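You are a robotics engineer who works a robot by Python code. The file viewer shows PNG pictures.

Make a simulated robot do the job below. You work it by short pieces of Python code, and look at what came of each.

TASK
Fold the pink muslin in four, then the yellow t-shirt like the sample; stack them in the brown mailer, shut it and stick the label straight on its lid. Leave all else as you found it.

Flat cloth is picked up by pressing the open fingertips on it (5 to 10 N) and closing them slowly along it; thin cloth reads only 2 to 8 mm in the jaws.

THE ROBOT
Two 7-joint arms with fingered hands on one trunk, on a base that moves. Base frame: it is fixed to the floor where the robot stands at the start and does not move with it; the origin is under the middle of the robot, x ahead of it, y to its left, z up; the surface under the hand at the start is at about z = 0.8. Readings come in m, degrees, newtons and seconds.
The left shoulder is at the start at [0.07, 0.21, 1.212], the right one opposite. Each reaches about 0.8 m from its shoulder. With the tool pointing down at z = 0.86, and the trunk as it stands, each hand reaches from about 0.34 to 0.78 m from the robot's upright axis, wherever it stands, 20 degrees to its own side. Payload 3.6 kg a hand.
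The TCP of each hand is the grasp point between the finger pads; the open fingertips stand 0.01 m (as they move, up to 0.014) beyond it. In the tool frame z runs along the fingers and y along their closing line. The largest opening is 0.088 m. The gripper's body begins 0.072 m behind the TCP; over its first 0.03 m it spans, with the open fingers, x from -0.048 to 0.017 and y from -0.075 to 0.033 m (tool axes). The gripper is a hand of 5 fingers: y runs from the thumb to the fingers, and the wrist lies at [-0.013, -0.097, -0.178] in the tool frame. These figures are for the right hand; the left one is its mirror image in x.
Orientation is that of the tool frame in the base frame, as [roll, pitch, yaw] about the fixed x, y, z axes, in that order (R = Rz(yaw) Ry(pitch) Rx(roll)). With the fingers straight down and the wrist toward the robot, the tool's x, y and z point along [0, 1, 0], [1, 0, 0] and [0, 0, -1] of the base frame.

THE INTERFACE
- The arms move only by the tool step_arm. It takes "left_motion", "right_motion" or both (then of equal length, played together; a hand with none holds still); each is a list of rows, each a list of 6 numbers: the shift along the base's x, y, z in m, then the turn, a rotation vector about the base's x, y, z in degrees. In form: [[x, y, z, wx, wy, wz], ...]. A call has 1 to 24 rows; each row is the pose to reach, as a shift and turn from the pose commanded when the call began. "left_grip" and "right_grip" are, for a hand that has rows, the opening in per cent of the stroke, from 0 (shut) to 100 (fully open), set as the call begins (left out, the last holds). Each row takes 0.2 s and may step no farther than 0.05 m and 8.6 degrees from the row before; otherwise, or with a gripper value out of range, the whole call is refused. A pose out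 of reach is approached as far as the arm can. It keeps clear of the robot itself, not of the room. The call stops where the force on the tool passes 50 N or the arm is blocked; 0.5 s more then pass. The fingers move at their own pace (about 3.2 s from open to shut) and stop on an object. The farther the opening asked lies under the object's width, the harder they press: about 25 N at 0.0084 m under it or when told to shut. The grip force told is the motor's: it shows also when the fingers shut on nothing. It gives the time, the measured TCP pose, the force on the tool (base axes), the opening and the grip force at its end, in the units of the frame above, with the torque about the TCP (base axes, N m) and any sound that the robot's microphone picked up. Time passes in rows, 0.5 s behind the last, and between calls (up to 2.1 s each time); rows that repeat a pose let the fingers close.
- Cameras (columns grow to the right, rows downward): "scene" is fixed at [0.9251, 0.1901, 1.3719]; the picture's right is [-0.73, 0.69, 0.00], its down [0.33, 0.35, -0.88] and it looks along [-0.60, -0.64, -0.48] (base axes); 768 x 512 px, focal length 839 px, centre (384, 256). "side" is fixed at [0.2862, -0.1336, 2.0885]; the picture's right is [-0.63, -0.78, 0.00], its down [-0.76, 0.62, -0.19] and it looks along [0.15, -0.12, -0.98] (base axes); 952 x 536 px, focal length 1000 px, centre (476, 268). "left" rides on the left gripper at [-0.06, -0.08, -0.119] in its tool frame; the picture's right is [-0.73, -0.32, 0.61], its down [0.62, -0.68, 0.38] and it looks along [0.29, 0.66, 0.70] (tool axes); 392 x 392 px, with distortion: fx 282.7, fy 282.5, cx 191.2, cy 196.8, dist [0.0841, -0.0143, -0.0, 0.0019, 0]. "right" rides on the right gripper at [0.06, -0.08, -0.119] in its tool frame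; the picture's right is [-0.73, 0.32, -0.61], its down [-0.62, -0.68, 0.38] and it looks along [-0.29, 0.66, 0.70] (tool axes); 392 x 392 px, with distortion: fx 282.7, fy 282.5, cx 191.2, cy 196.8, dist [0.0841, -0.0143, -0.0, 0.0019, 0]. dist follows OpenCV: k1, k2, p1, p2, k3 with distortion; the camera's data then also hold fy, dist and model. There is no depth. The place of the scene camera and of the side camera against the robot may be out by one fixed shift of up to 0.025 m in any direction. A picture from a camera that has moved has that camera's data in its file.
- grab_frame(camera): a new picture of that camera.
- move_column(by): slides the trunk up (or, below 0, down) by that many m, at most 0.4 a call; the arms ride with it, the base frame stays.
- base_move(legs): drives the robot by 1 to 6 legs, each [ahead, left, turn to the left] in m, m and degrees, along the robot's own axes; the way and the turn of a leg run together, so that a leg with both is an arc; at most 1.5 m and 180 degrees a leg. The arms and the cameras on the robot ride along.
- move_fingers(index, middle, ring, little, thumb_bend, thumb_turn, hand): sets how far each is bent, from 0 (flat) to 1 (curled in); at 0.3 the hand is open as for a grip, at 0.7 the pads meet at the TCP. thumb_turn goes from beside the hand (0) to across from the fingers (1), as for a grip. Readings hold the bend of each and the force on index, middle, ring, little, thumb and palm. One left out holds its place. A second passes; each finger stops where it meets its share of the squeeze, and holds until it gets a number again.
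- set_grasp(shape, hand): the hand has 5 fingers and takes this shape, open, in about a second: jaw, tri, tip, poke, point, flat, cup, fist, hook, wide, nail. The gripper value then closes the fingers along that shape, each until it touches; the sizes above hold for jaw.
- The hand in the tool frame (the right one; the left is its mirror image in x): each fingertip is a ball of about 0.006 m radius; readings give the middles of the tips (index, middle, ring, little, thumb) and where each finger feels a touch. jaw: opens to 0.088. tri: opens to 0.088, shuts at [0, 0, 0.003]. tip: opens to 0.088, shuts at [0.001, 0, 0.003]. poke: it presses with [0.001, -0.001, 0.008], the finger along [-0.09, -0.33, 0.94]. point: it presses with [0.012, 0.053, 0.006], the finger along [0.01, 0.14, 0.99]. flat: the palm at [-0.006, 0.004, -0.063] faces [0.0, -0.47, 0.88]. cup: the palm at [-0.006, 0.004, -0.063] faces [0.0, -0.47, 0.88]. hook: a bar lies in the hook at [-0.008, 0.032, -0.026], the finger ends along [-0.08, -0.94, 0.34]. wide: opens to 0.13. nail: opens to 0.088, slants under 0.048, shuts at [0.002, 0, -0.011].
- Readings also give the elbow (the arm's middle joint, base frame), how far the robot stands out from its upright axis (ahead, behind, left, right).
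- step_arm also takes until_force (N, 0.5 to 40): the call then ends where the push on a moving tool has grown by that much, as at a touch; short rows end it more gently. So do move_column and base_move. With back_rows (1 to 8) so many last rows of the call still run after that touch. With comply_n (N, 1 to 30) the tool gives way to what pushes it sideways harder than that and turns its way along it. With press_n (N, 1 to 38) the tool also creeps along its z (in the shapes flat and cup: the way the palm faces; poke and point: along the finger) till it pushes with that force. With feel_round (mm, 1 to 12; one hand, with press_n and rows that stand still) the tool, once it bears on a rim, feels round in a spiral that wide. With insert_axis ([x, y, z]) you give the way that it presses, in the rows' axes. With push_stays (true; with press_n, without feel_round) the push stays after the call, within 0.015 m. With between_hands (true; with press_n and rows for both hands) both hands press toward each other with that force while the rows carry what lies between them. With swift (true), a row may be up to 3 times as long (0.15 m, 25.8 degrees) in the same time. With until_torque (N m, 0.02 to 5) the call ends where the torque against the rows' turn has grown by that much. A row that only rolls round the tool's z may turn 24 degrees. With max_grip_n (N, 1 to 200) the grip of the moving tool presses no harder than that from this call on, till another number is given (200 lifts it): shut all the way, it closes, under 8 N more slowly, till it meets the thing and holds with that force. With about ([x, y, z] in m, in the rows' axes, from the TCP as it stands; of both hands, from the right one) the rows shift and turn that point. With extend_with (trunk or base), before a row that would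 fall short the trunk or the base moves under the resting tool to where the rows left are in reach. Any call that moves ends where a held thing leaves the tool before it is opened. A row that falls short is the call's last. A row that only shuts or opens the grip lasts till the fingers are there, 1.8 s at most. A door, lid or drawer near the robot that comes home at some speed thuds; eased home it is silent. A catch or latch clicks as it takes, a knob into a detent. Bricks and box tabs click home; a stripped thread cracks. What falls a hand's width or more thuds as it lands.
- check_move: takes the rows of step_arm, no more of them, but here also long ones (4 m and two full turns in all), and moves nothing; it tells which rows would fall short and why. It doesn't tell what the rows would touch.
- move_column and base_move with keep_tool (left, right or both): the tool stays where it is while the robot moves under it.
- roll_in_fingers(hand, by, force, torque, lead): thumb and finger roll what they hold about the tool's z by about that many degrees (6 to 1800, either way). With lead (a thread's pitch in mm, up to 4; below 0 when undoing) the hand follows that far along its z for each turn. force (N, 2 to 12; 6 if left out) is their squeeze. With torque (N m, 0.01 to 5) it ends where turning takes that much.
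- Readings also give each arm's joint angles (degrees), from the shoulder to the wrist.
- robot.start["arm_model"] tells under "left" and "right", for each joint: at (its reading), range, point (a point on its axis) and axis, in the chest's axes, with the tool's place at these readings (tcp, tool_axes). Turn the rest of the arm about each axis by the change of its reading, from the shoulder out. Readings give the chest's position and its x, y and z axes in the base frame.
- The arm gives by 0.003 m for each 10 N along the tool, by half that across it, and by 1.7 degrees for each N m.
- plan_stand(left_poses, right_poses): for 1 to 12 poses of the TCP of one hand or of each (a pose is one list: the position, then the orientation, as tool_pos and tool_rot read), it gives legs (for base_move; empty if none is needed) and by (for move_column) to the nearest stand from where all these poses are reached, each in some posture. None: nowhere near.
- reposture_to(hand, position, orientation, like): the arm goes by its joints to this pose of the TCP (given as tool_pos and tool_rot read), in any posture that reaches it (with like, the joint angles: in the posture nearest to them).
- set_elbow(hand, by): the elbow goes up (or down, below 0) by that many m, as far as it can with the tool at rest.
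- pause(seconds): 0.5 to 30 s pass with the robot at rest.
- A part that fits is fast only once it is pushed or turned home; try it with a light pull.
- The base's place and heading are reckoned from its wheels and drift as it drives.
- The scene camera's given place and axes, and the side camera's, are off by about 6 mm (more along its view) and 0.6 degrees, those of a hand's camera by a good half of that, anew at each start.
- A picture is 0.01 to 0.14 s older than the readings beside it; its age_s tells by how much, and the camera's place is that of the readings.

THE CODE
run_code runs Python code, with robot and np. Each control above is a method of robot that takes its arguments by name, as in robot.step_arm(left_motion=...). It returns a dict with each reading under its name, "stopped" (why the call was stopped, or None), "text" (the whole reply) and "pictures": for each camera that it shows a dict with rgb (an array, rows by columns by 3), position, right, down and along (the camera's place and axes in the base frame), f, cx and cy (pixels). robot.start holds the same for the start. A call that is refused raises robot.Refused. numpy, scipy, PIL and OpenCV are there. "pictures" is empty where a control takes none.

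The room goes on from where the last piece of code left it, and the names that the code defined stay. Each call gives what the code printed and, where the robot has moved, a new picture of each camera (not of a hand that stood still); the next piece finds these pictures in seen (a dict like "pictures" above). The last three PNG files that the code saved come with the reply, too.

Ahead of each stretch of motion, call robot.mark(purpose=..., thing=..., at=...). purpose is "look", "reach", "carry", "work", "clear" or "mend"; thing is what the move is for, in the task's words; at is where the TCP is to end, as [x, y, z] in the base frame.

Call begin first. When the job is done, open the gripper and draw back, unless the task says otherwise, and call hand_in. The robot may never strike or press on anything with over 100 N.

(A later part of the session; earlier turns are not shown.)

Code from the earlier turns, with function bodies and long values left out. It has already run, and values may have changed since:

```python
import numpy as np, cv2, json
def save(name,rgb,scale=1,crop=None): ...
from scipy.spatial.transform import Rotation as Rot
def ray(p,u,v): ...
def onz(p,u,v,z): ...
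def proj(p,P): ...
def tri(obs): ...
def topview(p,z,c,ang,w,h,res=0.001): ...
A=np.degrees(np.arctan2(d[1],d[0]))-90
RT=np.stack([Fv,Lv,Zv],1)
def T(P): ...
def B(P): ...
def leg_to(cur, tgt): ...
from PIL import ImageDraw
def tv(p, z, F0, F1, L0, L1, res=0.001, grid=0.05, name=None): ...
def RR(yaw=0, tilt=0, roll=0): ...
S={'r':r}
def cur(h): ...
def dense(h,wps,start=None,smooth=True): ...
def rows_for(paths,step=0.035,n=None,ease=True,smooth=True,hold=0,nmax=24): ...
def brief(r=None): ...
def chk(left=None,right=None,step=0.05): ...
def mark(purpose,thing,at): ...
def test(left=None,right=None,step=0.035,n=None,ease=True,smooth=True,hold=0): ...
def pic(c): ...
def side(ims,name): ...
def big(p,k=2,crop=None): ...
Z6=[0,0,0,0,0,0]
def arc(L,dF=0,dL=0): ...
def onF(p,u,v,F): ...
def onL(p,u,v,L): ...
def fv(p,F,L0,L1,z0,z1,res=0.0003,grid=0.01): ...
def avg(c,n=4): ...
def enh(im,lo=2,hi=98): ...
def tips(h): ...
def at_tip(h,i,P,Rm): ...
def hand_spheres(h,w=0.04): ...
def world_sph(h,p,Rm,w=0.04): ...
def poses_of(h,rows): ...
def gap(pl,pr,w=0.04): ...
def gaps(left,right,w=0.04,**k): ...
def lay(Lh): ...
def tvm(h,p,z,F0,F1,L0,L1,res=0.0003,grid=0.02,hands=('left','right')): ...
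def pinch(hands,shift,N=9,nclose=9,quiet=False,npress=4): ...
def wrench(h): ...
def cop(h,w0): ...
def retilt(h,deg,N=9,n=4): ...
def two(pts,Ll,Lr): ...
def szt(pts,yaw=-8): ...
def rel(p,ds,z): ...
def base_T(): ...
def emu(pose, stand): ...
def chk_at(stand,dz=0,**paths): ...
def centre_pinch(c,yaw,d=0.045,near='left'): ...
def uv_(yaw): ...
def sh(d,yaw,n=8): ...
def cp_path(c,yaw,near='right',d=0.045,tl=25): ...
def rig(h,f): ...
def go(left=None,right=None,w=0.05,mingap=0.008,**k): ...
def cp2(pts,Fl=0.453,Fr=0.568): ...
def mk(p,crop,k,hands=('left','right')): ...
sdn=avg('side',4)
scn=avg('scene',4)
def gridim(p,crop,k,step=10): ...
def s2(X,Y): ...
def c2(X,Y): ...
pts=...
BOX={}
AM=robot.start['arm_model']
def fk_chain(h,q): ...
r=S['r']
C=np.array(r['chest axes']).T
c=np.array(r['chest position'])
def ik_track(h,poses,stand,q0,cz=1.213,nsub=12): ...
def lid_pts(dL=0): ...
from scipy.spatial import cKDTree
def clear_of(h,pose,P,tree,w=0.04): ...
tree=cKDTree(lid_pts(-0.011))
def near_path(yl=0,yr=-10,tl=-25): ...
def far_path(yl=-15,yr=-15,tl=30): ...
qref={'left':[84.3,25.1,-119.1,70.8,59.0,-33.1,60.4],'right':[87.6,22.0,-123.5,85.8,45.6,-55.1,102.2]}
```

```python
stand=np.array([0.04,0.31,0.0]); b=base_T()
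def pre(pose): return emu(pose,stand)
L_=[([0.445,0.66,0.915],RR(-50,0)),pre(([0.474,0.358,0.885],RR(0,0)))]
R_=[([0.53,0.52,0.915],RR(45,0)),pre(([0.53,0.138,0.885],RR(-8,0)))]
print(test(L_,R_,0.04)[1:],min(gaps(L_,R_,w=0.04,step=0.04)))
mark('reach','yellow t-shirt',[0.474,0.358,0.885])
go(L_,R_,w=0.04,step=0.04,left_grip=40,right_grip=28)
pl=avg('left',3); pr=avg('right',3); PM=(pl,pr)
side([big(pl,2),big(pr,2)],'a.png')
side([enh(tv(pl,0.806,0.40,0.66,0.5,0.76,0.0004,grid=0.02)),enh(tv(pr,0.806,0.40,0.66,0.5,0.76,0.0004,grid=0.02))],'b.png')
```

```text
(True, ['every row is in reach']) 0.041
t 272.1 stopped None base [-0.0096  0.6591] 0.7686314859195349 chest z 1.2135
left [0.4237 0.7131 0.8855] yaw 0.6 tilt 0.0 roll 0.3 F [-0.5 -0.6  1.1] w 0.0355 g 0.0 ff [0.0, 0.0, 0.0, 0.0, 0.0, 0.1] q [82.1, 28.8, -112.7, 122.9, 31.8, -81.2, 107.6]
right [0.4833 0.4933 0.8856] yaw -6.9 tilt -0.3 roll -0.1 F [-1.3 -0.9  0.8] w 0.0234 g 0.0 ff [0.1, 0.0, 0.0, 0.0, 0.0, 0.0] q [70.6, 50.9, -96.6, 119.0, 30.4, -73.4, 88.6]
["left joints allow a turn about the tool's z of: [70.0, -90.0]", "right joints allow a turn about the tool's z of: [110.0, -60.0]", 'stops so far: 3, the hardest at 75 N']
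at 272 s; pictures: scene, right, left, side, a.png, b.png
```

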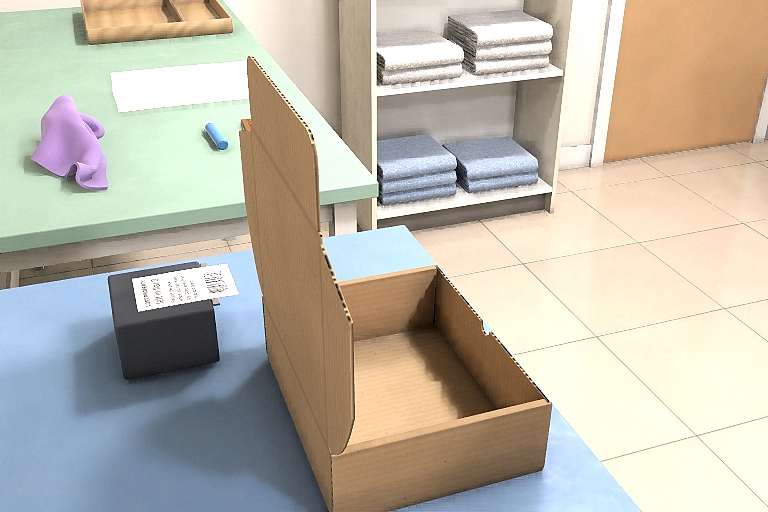

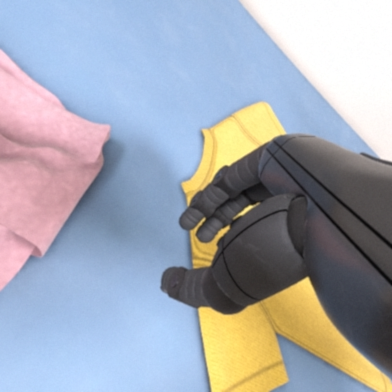

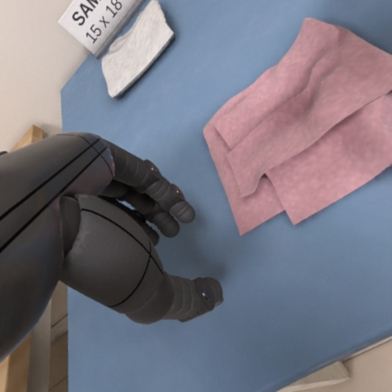

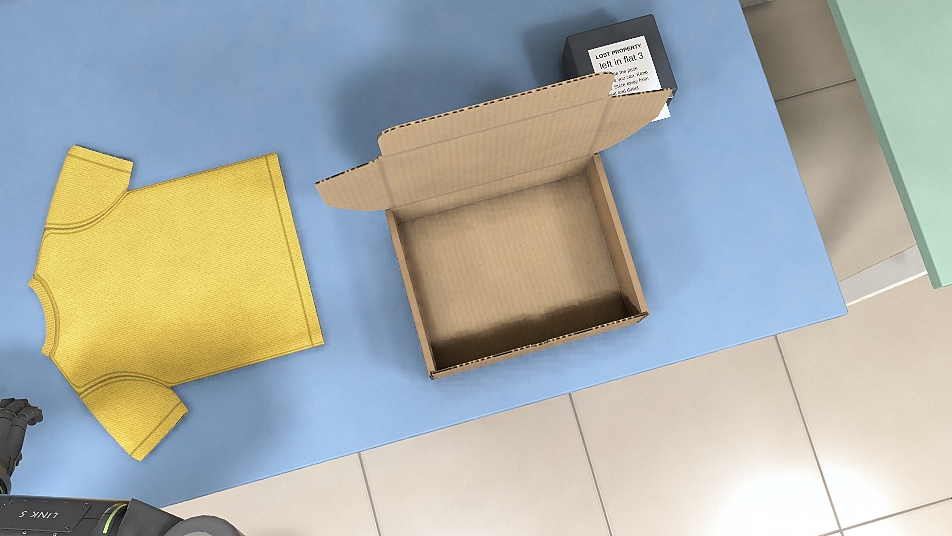

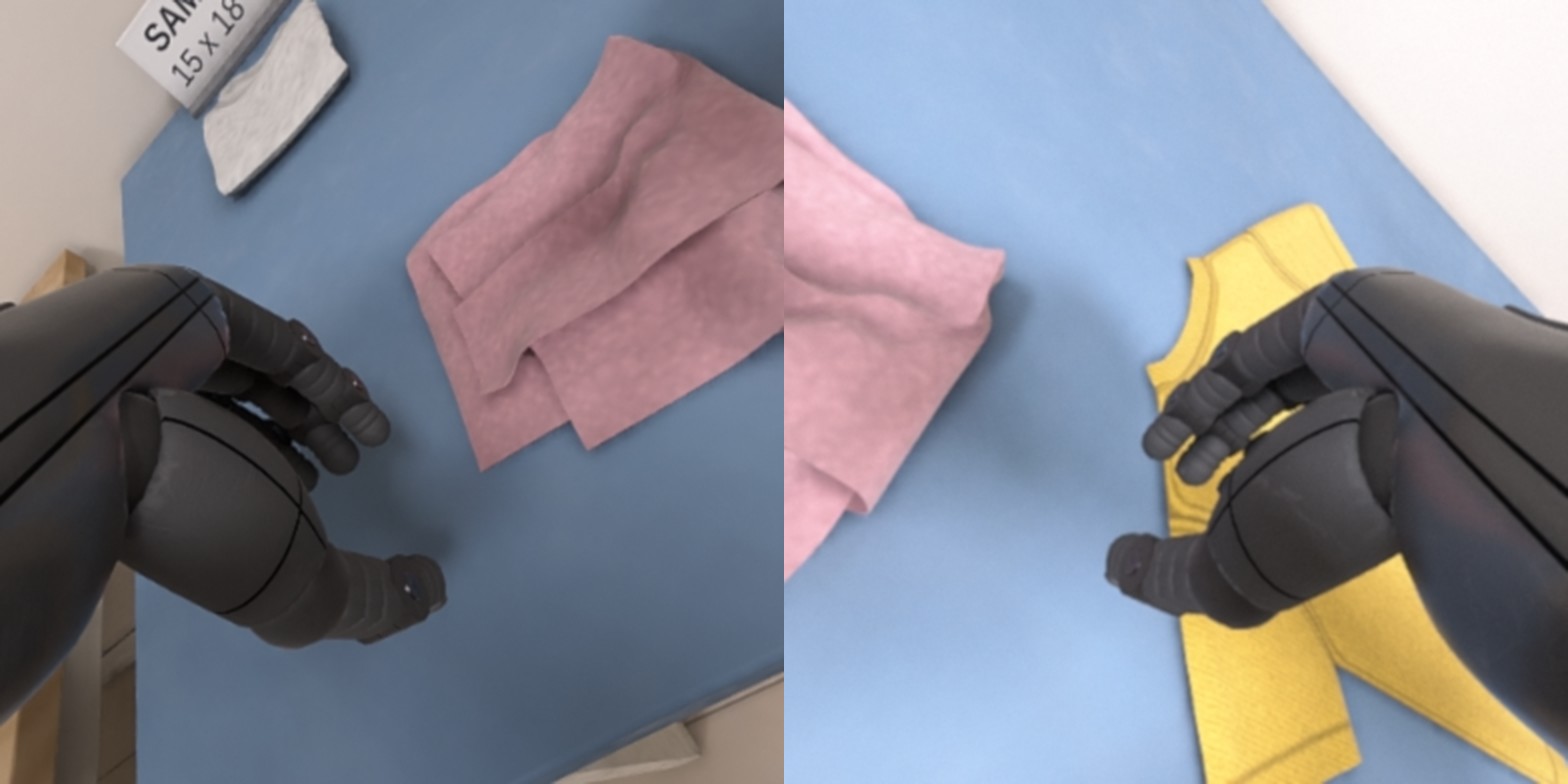

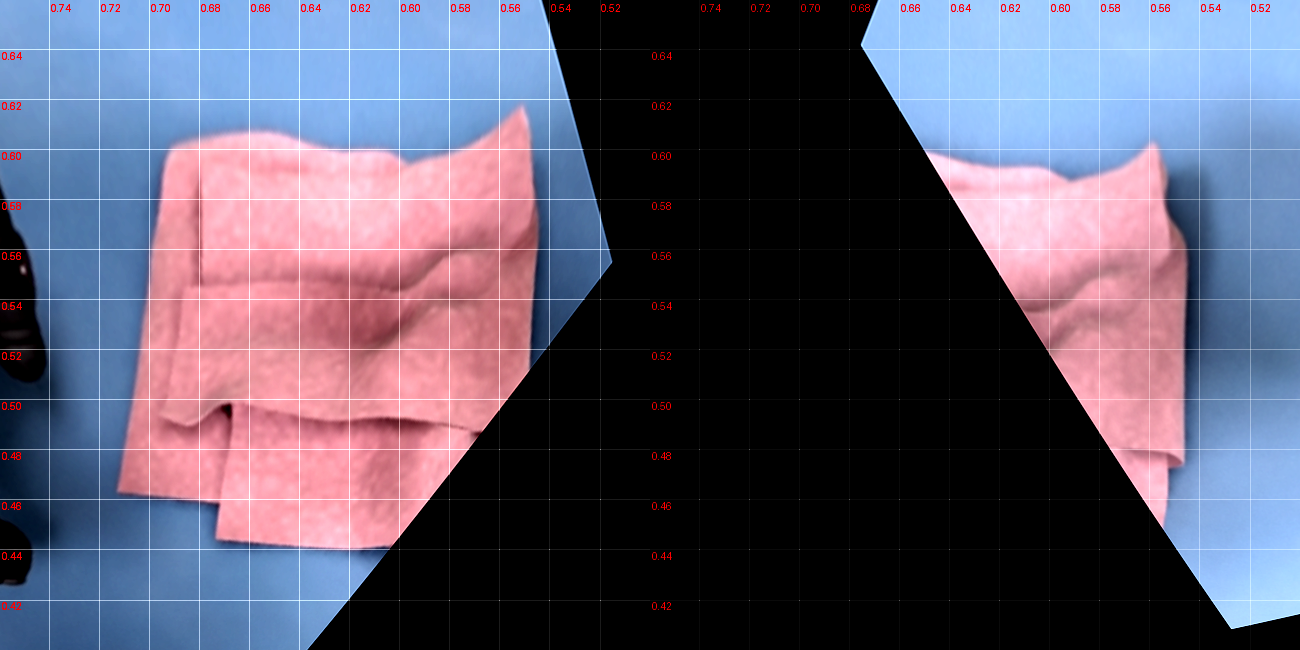

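```python
def drive(stand,**k):
    p=B([stand[0],stand[1],0]); leg=leg_to(S['r']['robot x, y, heading'],[p[0],p[1],stand[2]+A]); print(np.round(leg,3))
    S['r']=robot.base_move(legs=[leg],**k); brief()
mark('reach','yellow t-shirt',[0.474,0.358,0.885])
drive(stand)
pl=avg('left',3); pr=avg('right',3); sd1=avg('side',3)
side([big(pl,2),big(pr,2)],'a.png')
side([tvm('left',pl,0.804,0.38,0.76,0.06,0.52,res=0.0006),tvm('right',pr,0.804,0.38,0.76,0.06,0.52,res=0.0006)],'b.png')
tv(sdn,0.804,0.38,0.90,0.06,0.52,0.0006,grid=0.02,name='c.png')
```

```text
[ 0.047 -0.349 -0.769]
t 274.6 stopped None base [0.0398 0.3187] -0.4313685140804644 chest z 1.2135
left [0.4743 0.3656 0.8849] yaw -0.3 tilt 0.1 roll 0.0 F [ 0.3 -0.2  1.2] w 0.0355 g 0.0 ff [0.0, 0.0, 0.0, 0.1, 0.0, 0.0] q [81.9, 29.0, -112.7, 123.0, 31.5, -81.0, 107.6]
right [0.53   0.1454 0.8857] yaw -7.7 tilt -0.2 roll -0.2 F [-0.6 -0.6  0.6] w 0.0234 g 0.1 ff [0.0, 0.1, 0.1, 0.1, 0.0, 0.0] q [70.6, 50.9, -96.6, 119.1, 30.4, -73.4, 88.7]
['stops so far: 3, the hardest at 75 N']
at 275 s; pictures: scene, right, left, side, a.png, b.png, c.png
```

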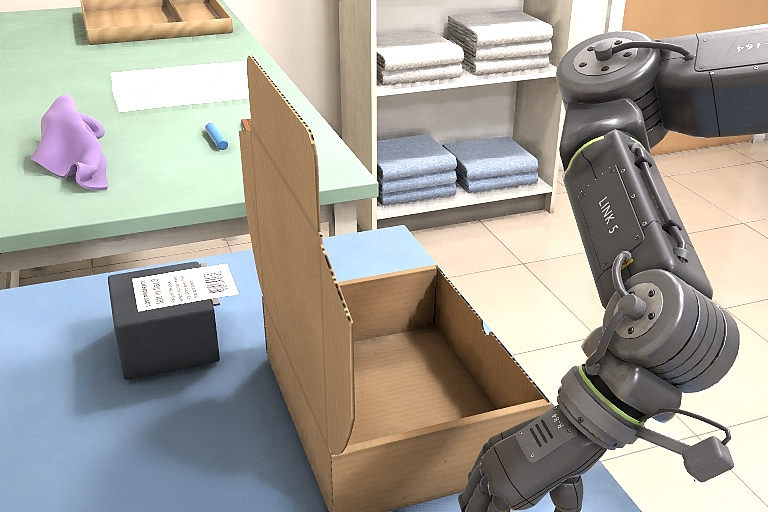

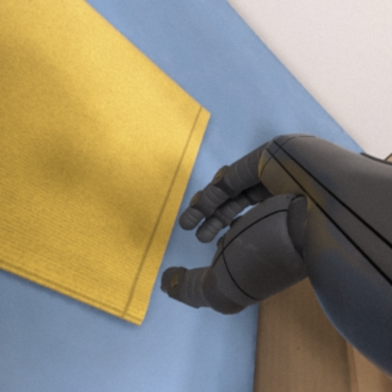

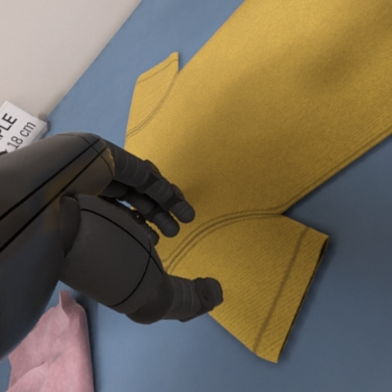

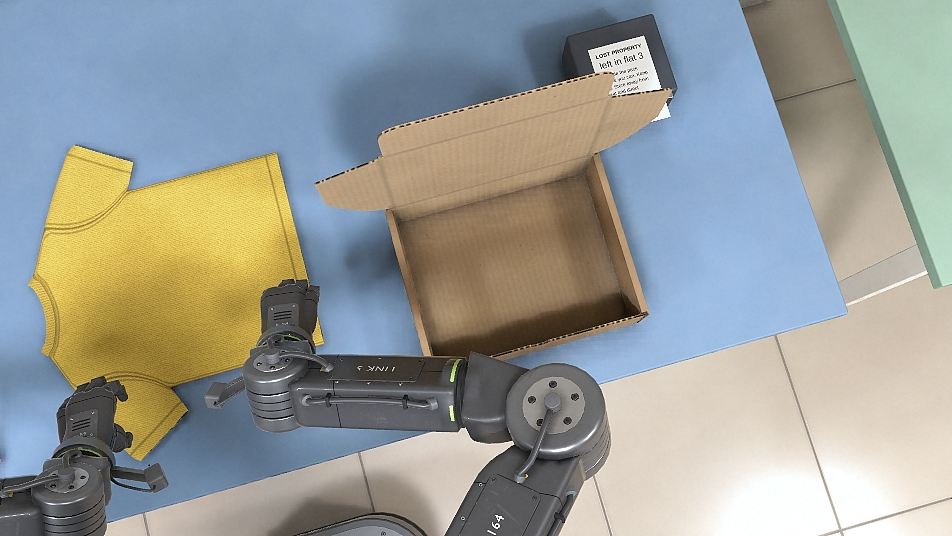

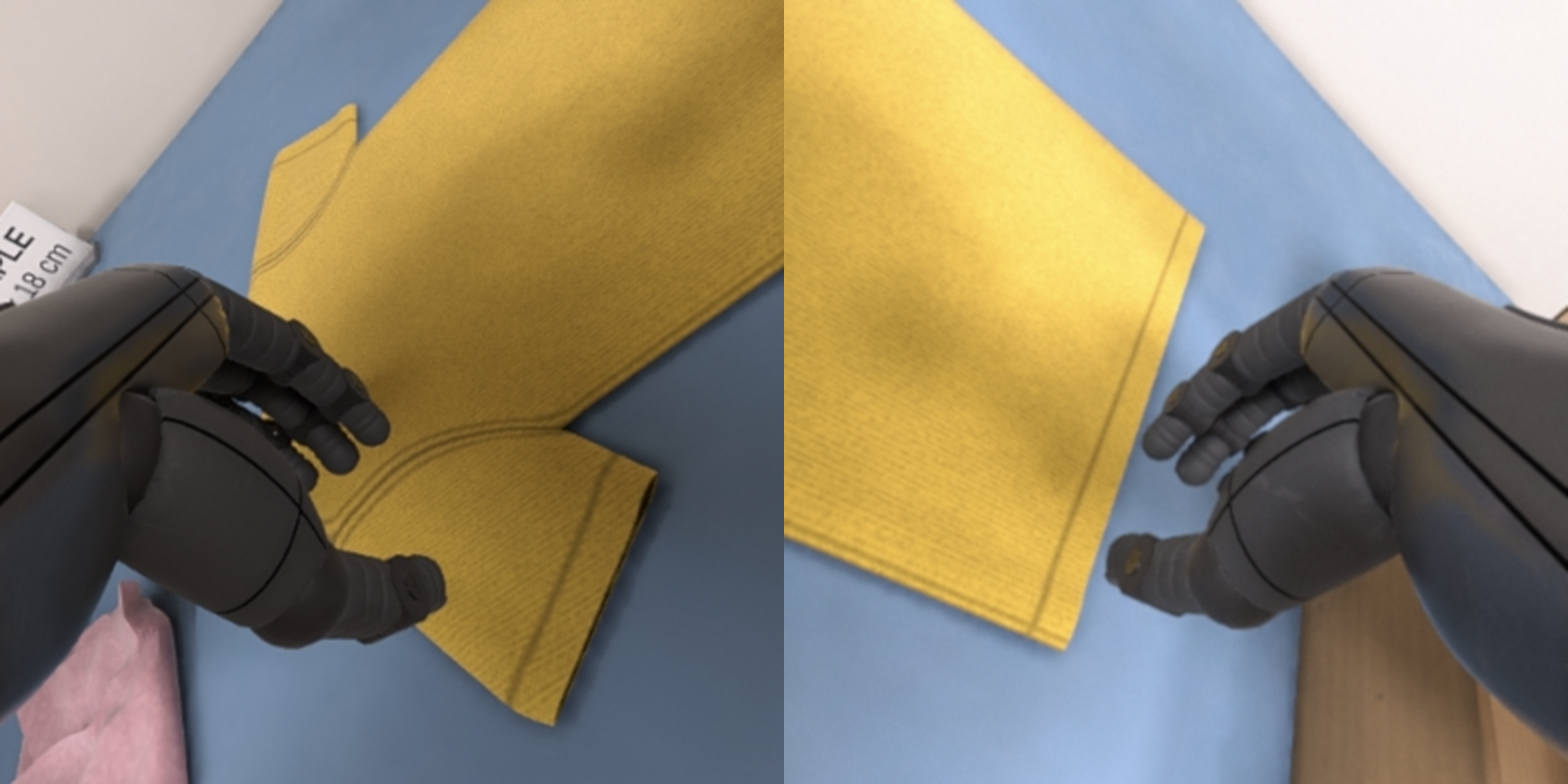

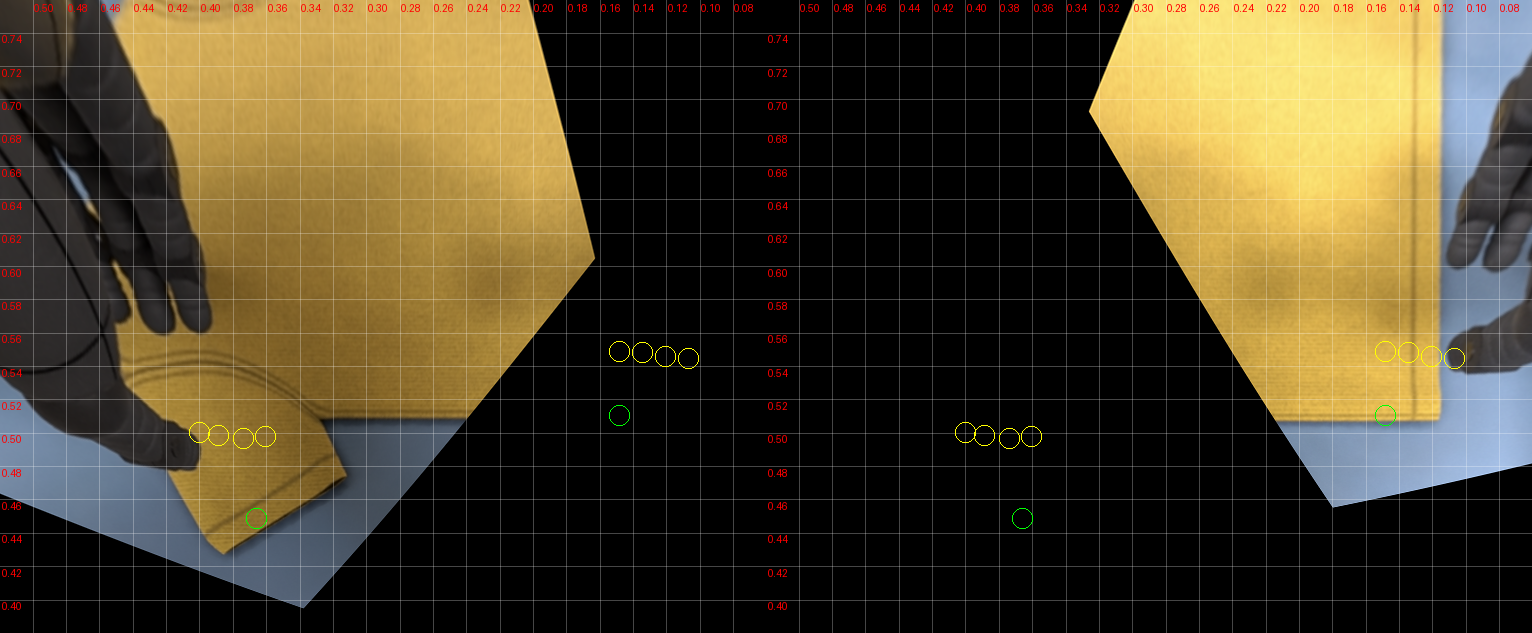

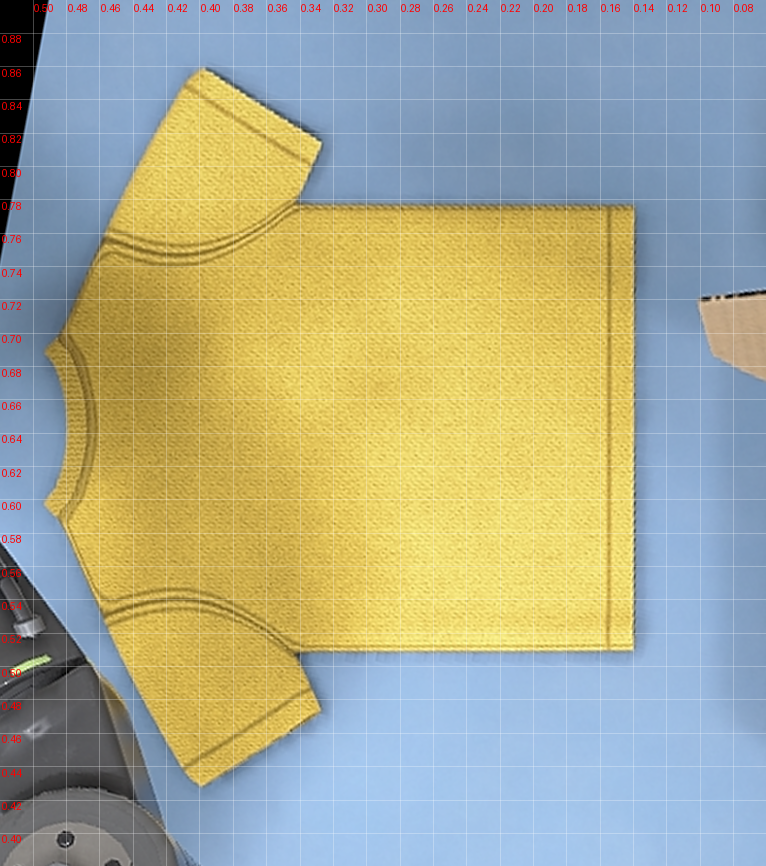

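```python
L_=[([0.478,0.362,0.835],RR(0,0.6)),([0.478,0.362,0.8145],RR(0,0.6))]
R_=[([0.5325,0.1345,0.835],RR(-8,0.6)),([0.5325,0.1345,0.8145],RR(-8,0.6))]
mark('reach','yellow t-shirt',L_[-1][0])
go(L_,R_,w=0.04,step=0.02,quiet=True)
S['r']=robot.step_arm(left_motion=[Z6]*3,right_motion=[Z6]*3,press_n=6); brief()
pl=avg('left',2); pr=avg('right',2)
side([big(pl,2),big(pr,2)],'a.png')
```

```text
t 277.6 stopped None base [0.0398 0.3187] -0.4313685140804644 chest z 1.2134
left [0.4776 0.3602 0.8117] yaw 0.2 tilt 0.5 roll -0.1 F [ 0.7 -0.2  2.4] w 0.0355 g 0.0 ff [0.1, 0.0, 0.1, 0.0, 0.0, 0.1] q [78.9, 22.6, -123.2, 112.9, 24.4, -73.5, 116.4]
right [0.5337 0.1329 0.8117] yaw -7.7 tilt 0.4 roll 0.2 F [-0.9 -0.8  3.6] w 0.0234 g 0.0 ff [0.1, 0.0, 0.0, 0.0, 0.0, 0.1] q [62.5, 48.7, -99.3, 109.8, 20.6, -64.8, 92.0]
["left joints allow a turn about the tool's z of: [360.0, -70.0]", "right joints allow a turn about the tool's z of: [20.0, -60.0]", 'stops so far: 3, the hardest at 75 N']
at 278 s; pictures: scene, right, left, side, a.png
```

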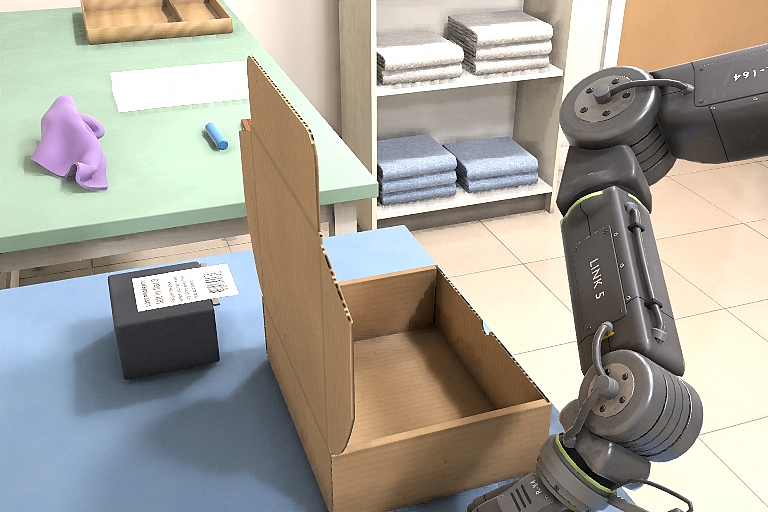

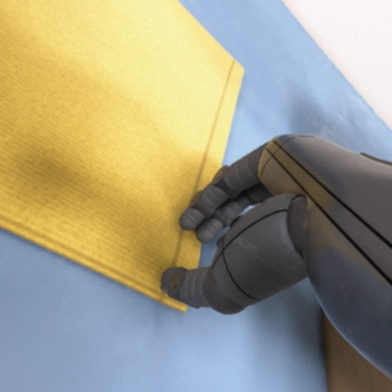

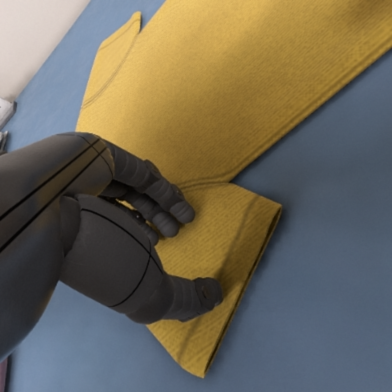

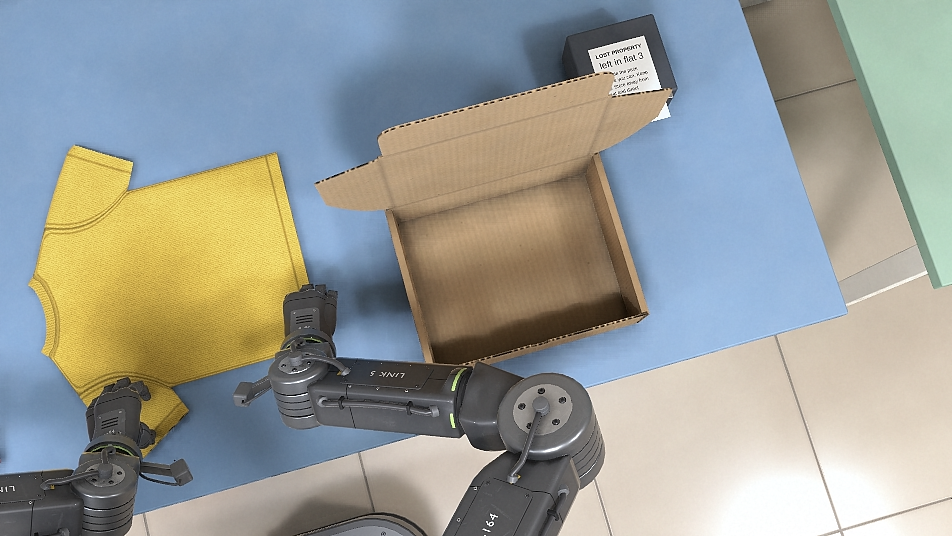

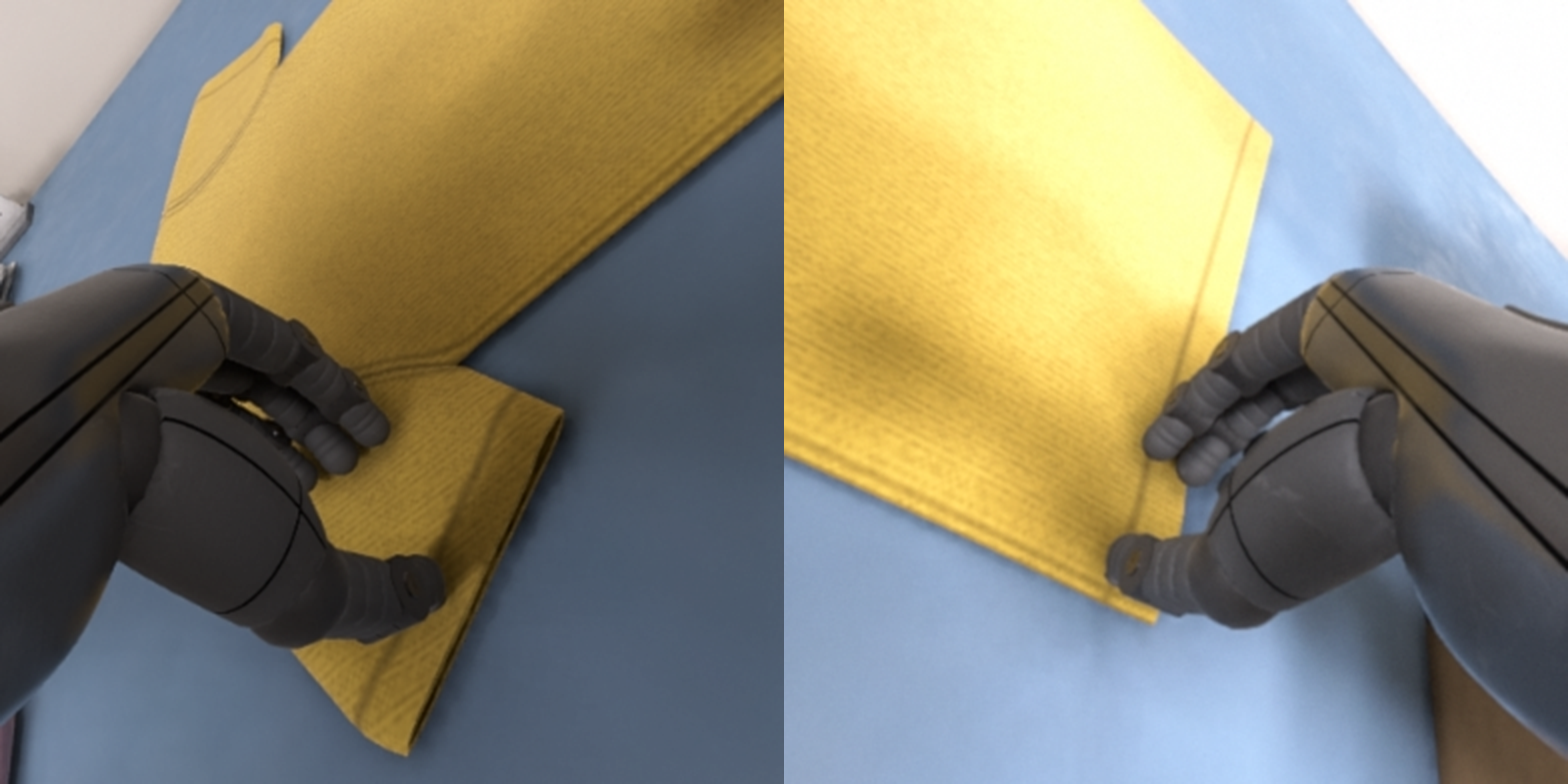

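```python
def close_on(shifts,N=6,pre=2,nrow=8):
    hs=list(shifts)
    if pre:
        S['r']=robot.step_arm(**{h+'_motion':[Z6]*pre for h in hs},press_n=N)
        print('pressed',[(h,np.round(T(S['r'][h+'_ft_force']),1),round(cur(h)[0][2],4)) for h in hs],S['r']['stopped'])
        if S['r']['stopped']: return False
    kw={}
    for h in hs:
        k=max(2,S['r'][h+'_gripper_width']/0.088*16)
        kw[h+'_motion']=[list(B(np.array(shifts[h],float)*min(1,(i+1)/k)))+[0,0,0] for i in range(nrow)]; kw[h+'_grip']=0
    S['r']=robot.step_arm(**kw,press_n=N); brief(); return not S['r']['stopped']
mark('work','yellow t-shirt',[0.5,0.36,0.835])
if close_on({'left':[0.0177,0,0],'right':[0.0117,-0.0016,0]}):
    pL,RL=cur('left'); pR,RRr=cur('right')
    go([([pL[0]+0.012,pL[1],0.85],RR(0,-4))],[([pR[0]+0.006,pR[1],0.829],RR(-8,-4))],w=0,step=0.012)
pl=avg('left',2); pr=avg('right',2)
side([big(pl,2),big(pr,2)],'a.png')
```

```text
pressed [('left', array([ 0.6, -0.1,  5.3]), np.float64(0.8112)), ('right', array([-0.8, -0.4,  4.7]), np.float64(0.8114))] None
t 280.7 stopped None base [0.0398 0.3187] -0.4313685140804644 chest z 1.2133
left [0.4954 0.3603 0.8116] yaw 0.2 tilt 0.5 roll -0.2 F [-0.9 -0.4  6.4] w 0.0 g 24.6 ff [0.0, 0.0, 0.1, 0.1, 0.1, 0.1] q [79.2, 22.6, -122.3, 109.6, 25.7, -70.7, 114.0]
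right [0.5448 0.1323 0.8119] yaw -7.6 tilt 0.4 roll 0.3 F [-2.4 -0.6  6. ] w 0.0 g 25.1 ff [0.0, 0.1, 0.1, 0.1, 0.0, 0.0] q [63.0, 47.8, -98.7, 107.2, 21.9, -63.4, 90.6]
["left joints allow a turn about the tool's z of: [360.0, -90.0]", "right joints allow a turn about the tool's z of: [120.0, -60.0]", 'stops so far: 3, the hardest at 75 N']
t 282.4 stopped None base [0.0398 0.3187] -0.4313685140804644 chest z 1.2136
left [0.5079 0.3607 0.8483] yaw -0.1 tilt -3.9 roll 0.2 F [-0.2 -0.8 -0.3] w 0.0 g 25.3 ff [0.0, 0.1, 0.0, 0.0, 0.0, 0.1] q [85.2, 24.0, -119.6, 110.6, 37.2, -68.5, 107.3]
right [0.551  0.1311 0.8267] yaw -8.6 tilt -3.8 roll -0.4 F [-1.3 -0.3 -0.2] w 0.0 g 24.8 ff [0.1, 0.0, 0.1, 0.1, 0.0, 0.1] q [65.9, 47.4, -97.4, 106.3, 30.8, -65.1, 85.8]
["left joints allow a turn about the tool's z of: [60.0, -100.0]", "right joints allow a turn about the tool's z of: [110.0, -50.0]", 'stops so far: 3, the hardest at 75 N']
at 282 s; pictures: scene, right, left, side, a.png
```

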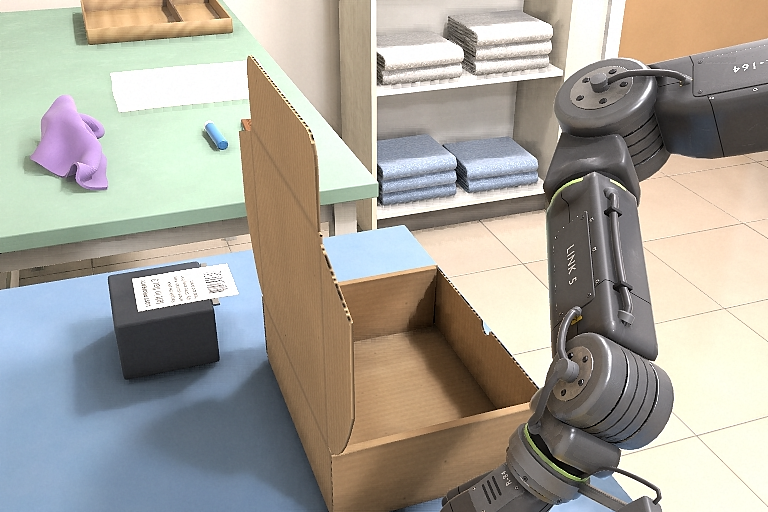

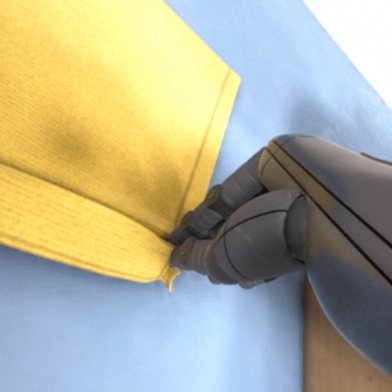

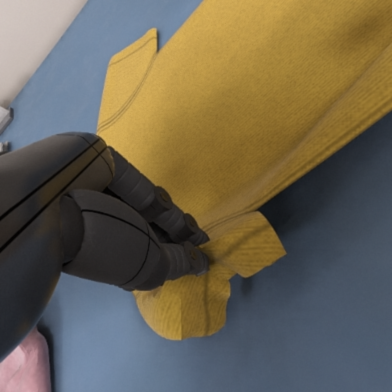

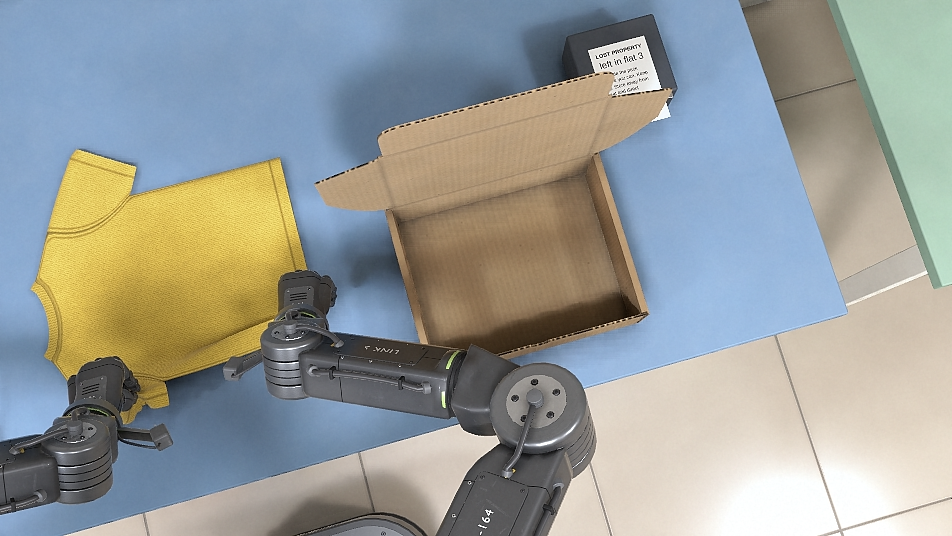

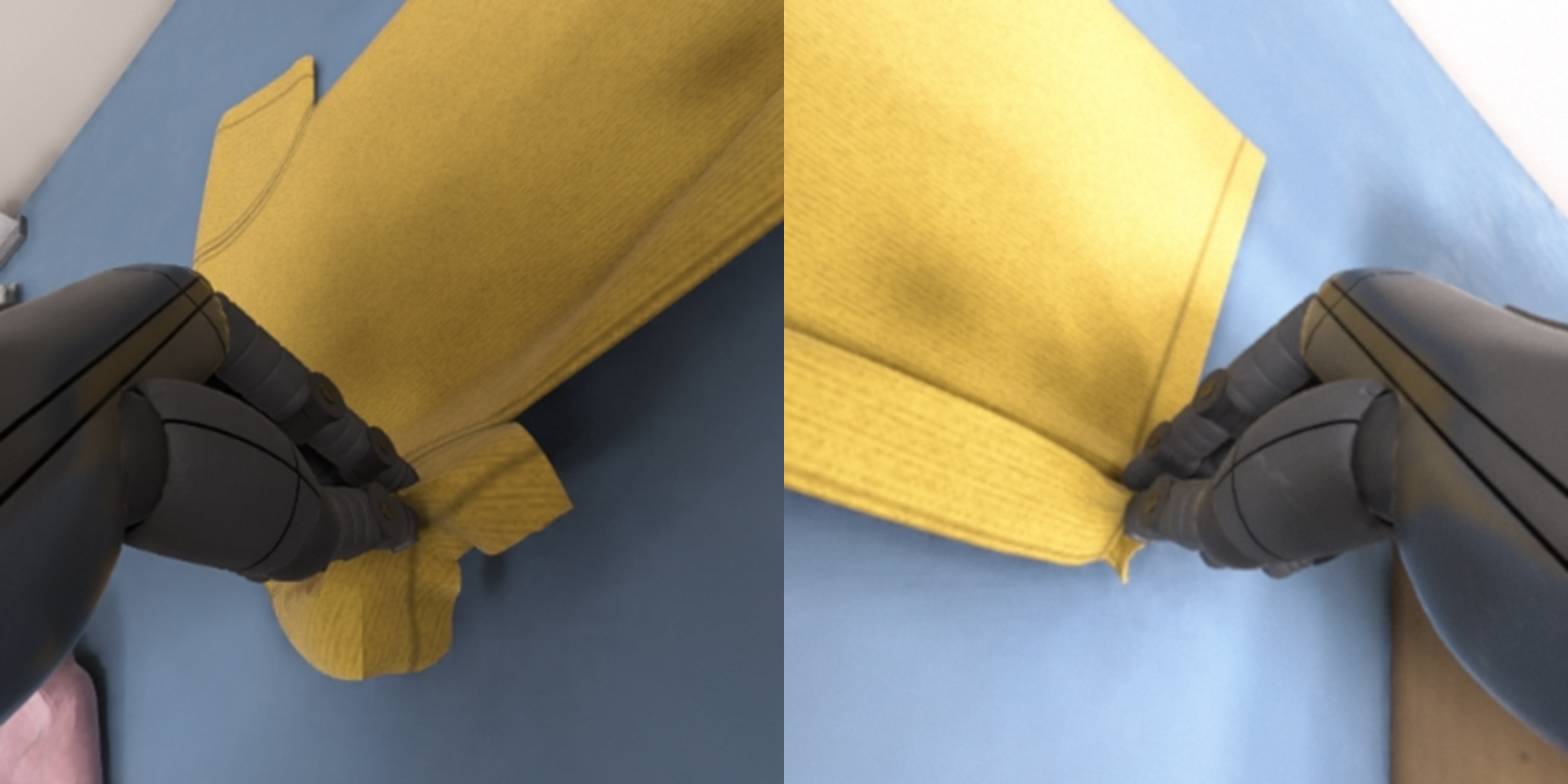

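```python
L_=[([0.535,0.361,0.874],RR(0,-9)),([0.575,0.361,0.879],RR(0,-15)),([0.612,0.361,0.856],RR(0,-21)),([0.628,0.361,0.826],RR(0,-25))]
R_=[([0.556,0.132,0.832],RR(-8,-9)),([0.565,0.132,0.835],RR(-8,-15)),([0.575,0.132,0.831],RR(-8,-21)),([0.581,0.132,0.824],RR(-8,-25))]
def lidclear(path,h='right',w=0.04,dL=-0.018,**k):
    rows=rows_for({h:path},**k); ps=poses_of(h,rows[h+'_motion']); o=ik_track(h,ps,base_T(),S['r'][h+'_joint angles'],cz=S['r']['chest position'][2])
    tr=cKDTree(lid_pts(dL)); return np.min([clear_of(h,p,x[1],tr,w) for p,x in zip(ps,o)],0)
print(test(L_,R_,0.018)[1:],lidclear(R_))
mark('work','yellow t-shirt',L_[-1][0])
go(L_,R_,w=0,step=0.018)
pl=avg('left',2); pr=avg('right',2); sd1=avg('side',2)
side([big(pl,2),big(pr,2)],'a.png')
side([tvm('left',pl,0.806,0.44,0.80,0.08,0.50,res=0.0006),tvm('right',pr,0.806,0.44,0.80,0.08,0.50,res=0.0006)],'b.png')
tv(sd1,0.804,0.44,0.90,0.08,0.52,0.0006,grid=0.02,name='c.png')
```

```text
(True, ['every row is in reach']) [0.036 0.046]
t 285.2 stopped None base [0.0398 0.3187] -0.4313685140804644 chest z 1.2132
left [0.6276 0.3606 0.8253] yaw -0.2 tilt -25.1 roll 0.0 F [-0.7 -0.5 -0.7] w 0.0 g 24.9 ff [0.0, 0.0, 0.0, 0.1, 0.1, 0.0] q [79.1, 10.1, -109.5, 57.0, 81.9, -58.5, 53.0]
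right [0.5814 0.1318 0.8238] yaw -7.7 tilt -25.0 roll 0.2 F [-1.4 -1.   0.5] w 0.0 g 25.4 ff [0.1, 0.0, 0.1, 0.0, 0.0, 0.0] q [70.1, 38.2, -93.7, 82.3, 65.2, -65.3, 58.4]
["left joints allow a turn about the tool's z of: [60.0, -40.0]", "right joints allow a turn about the tool's z of: [70.0, -80.0]", 'stops so far: 3, the hardest at 75 N']
at 286 s; pictures: scene, right, left, side, a.png, b.png, c.png
```

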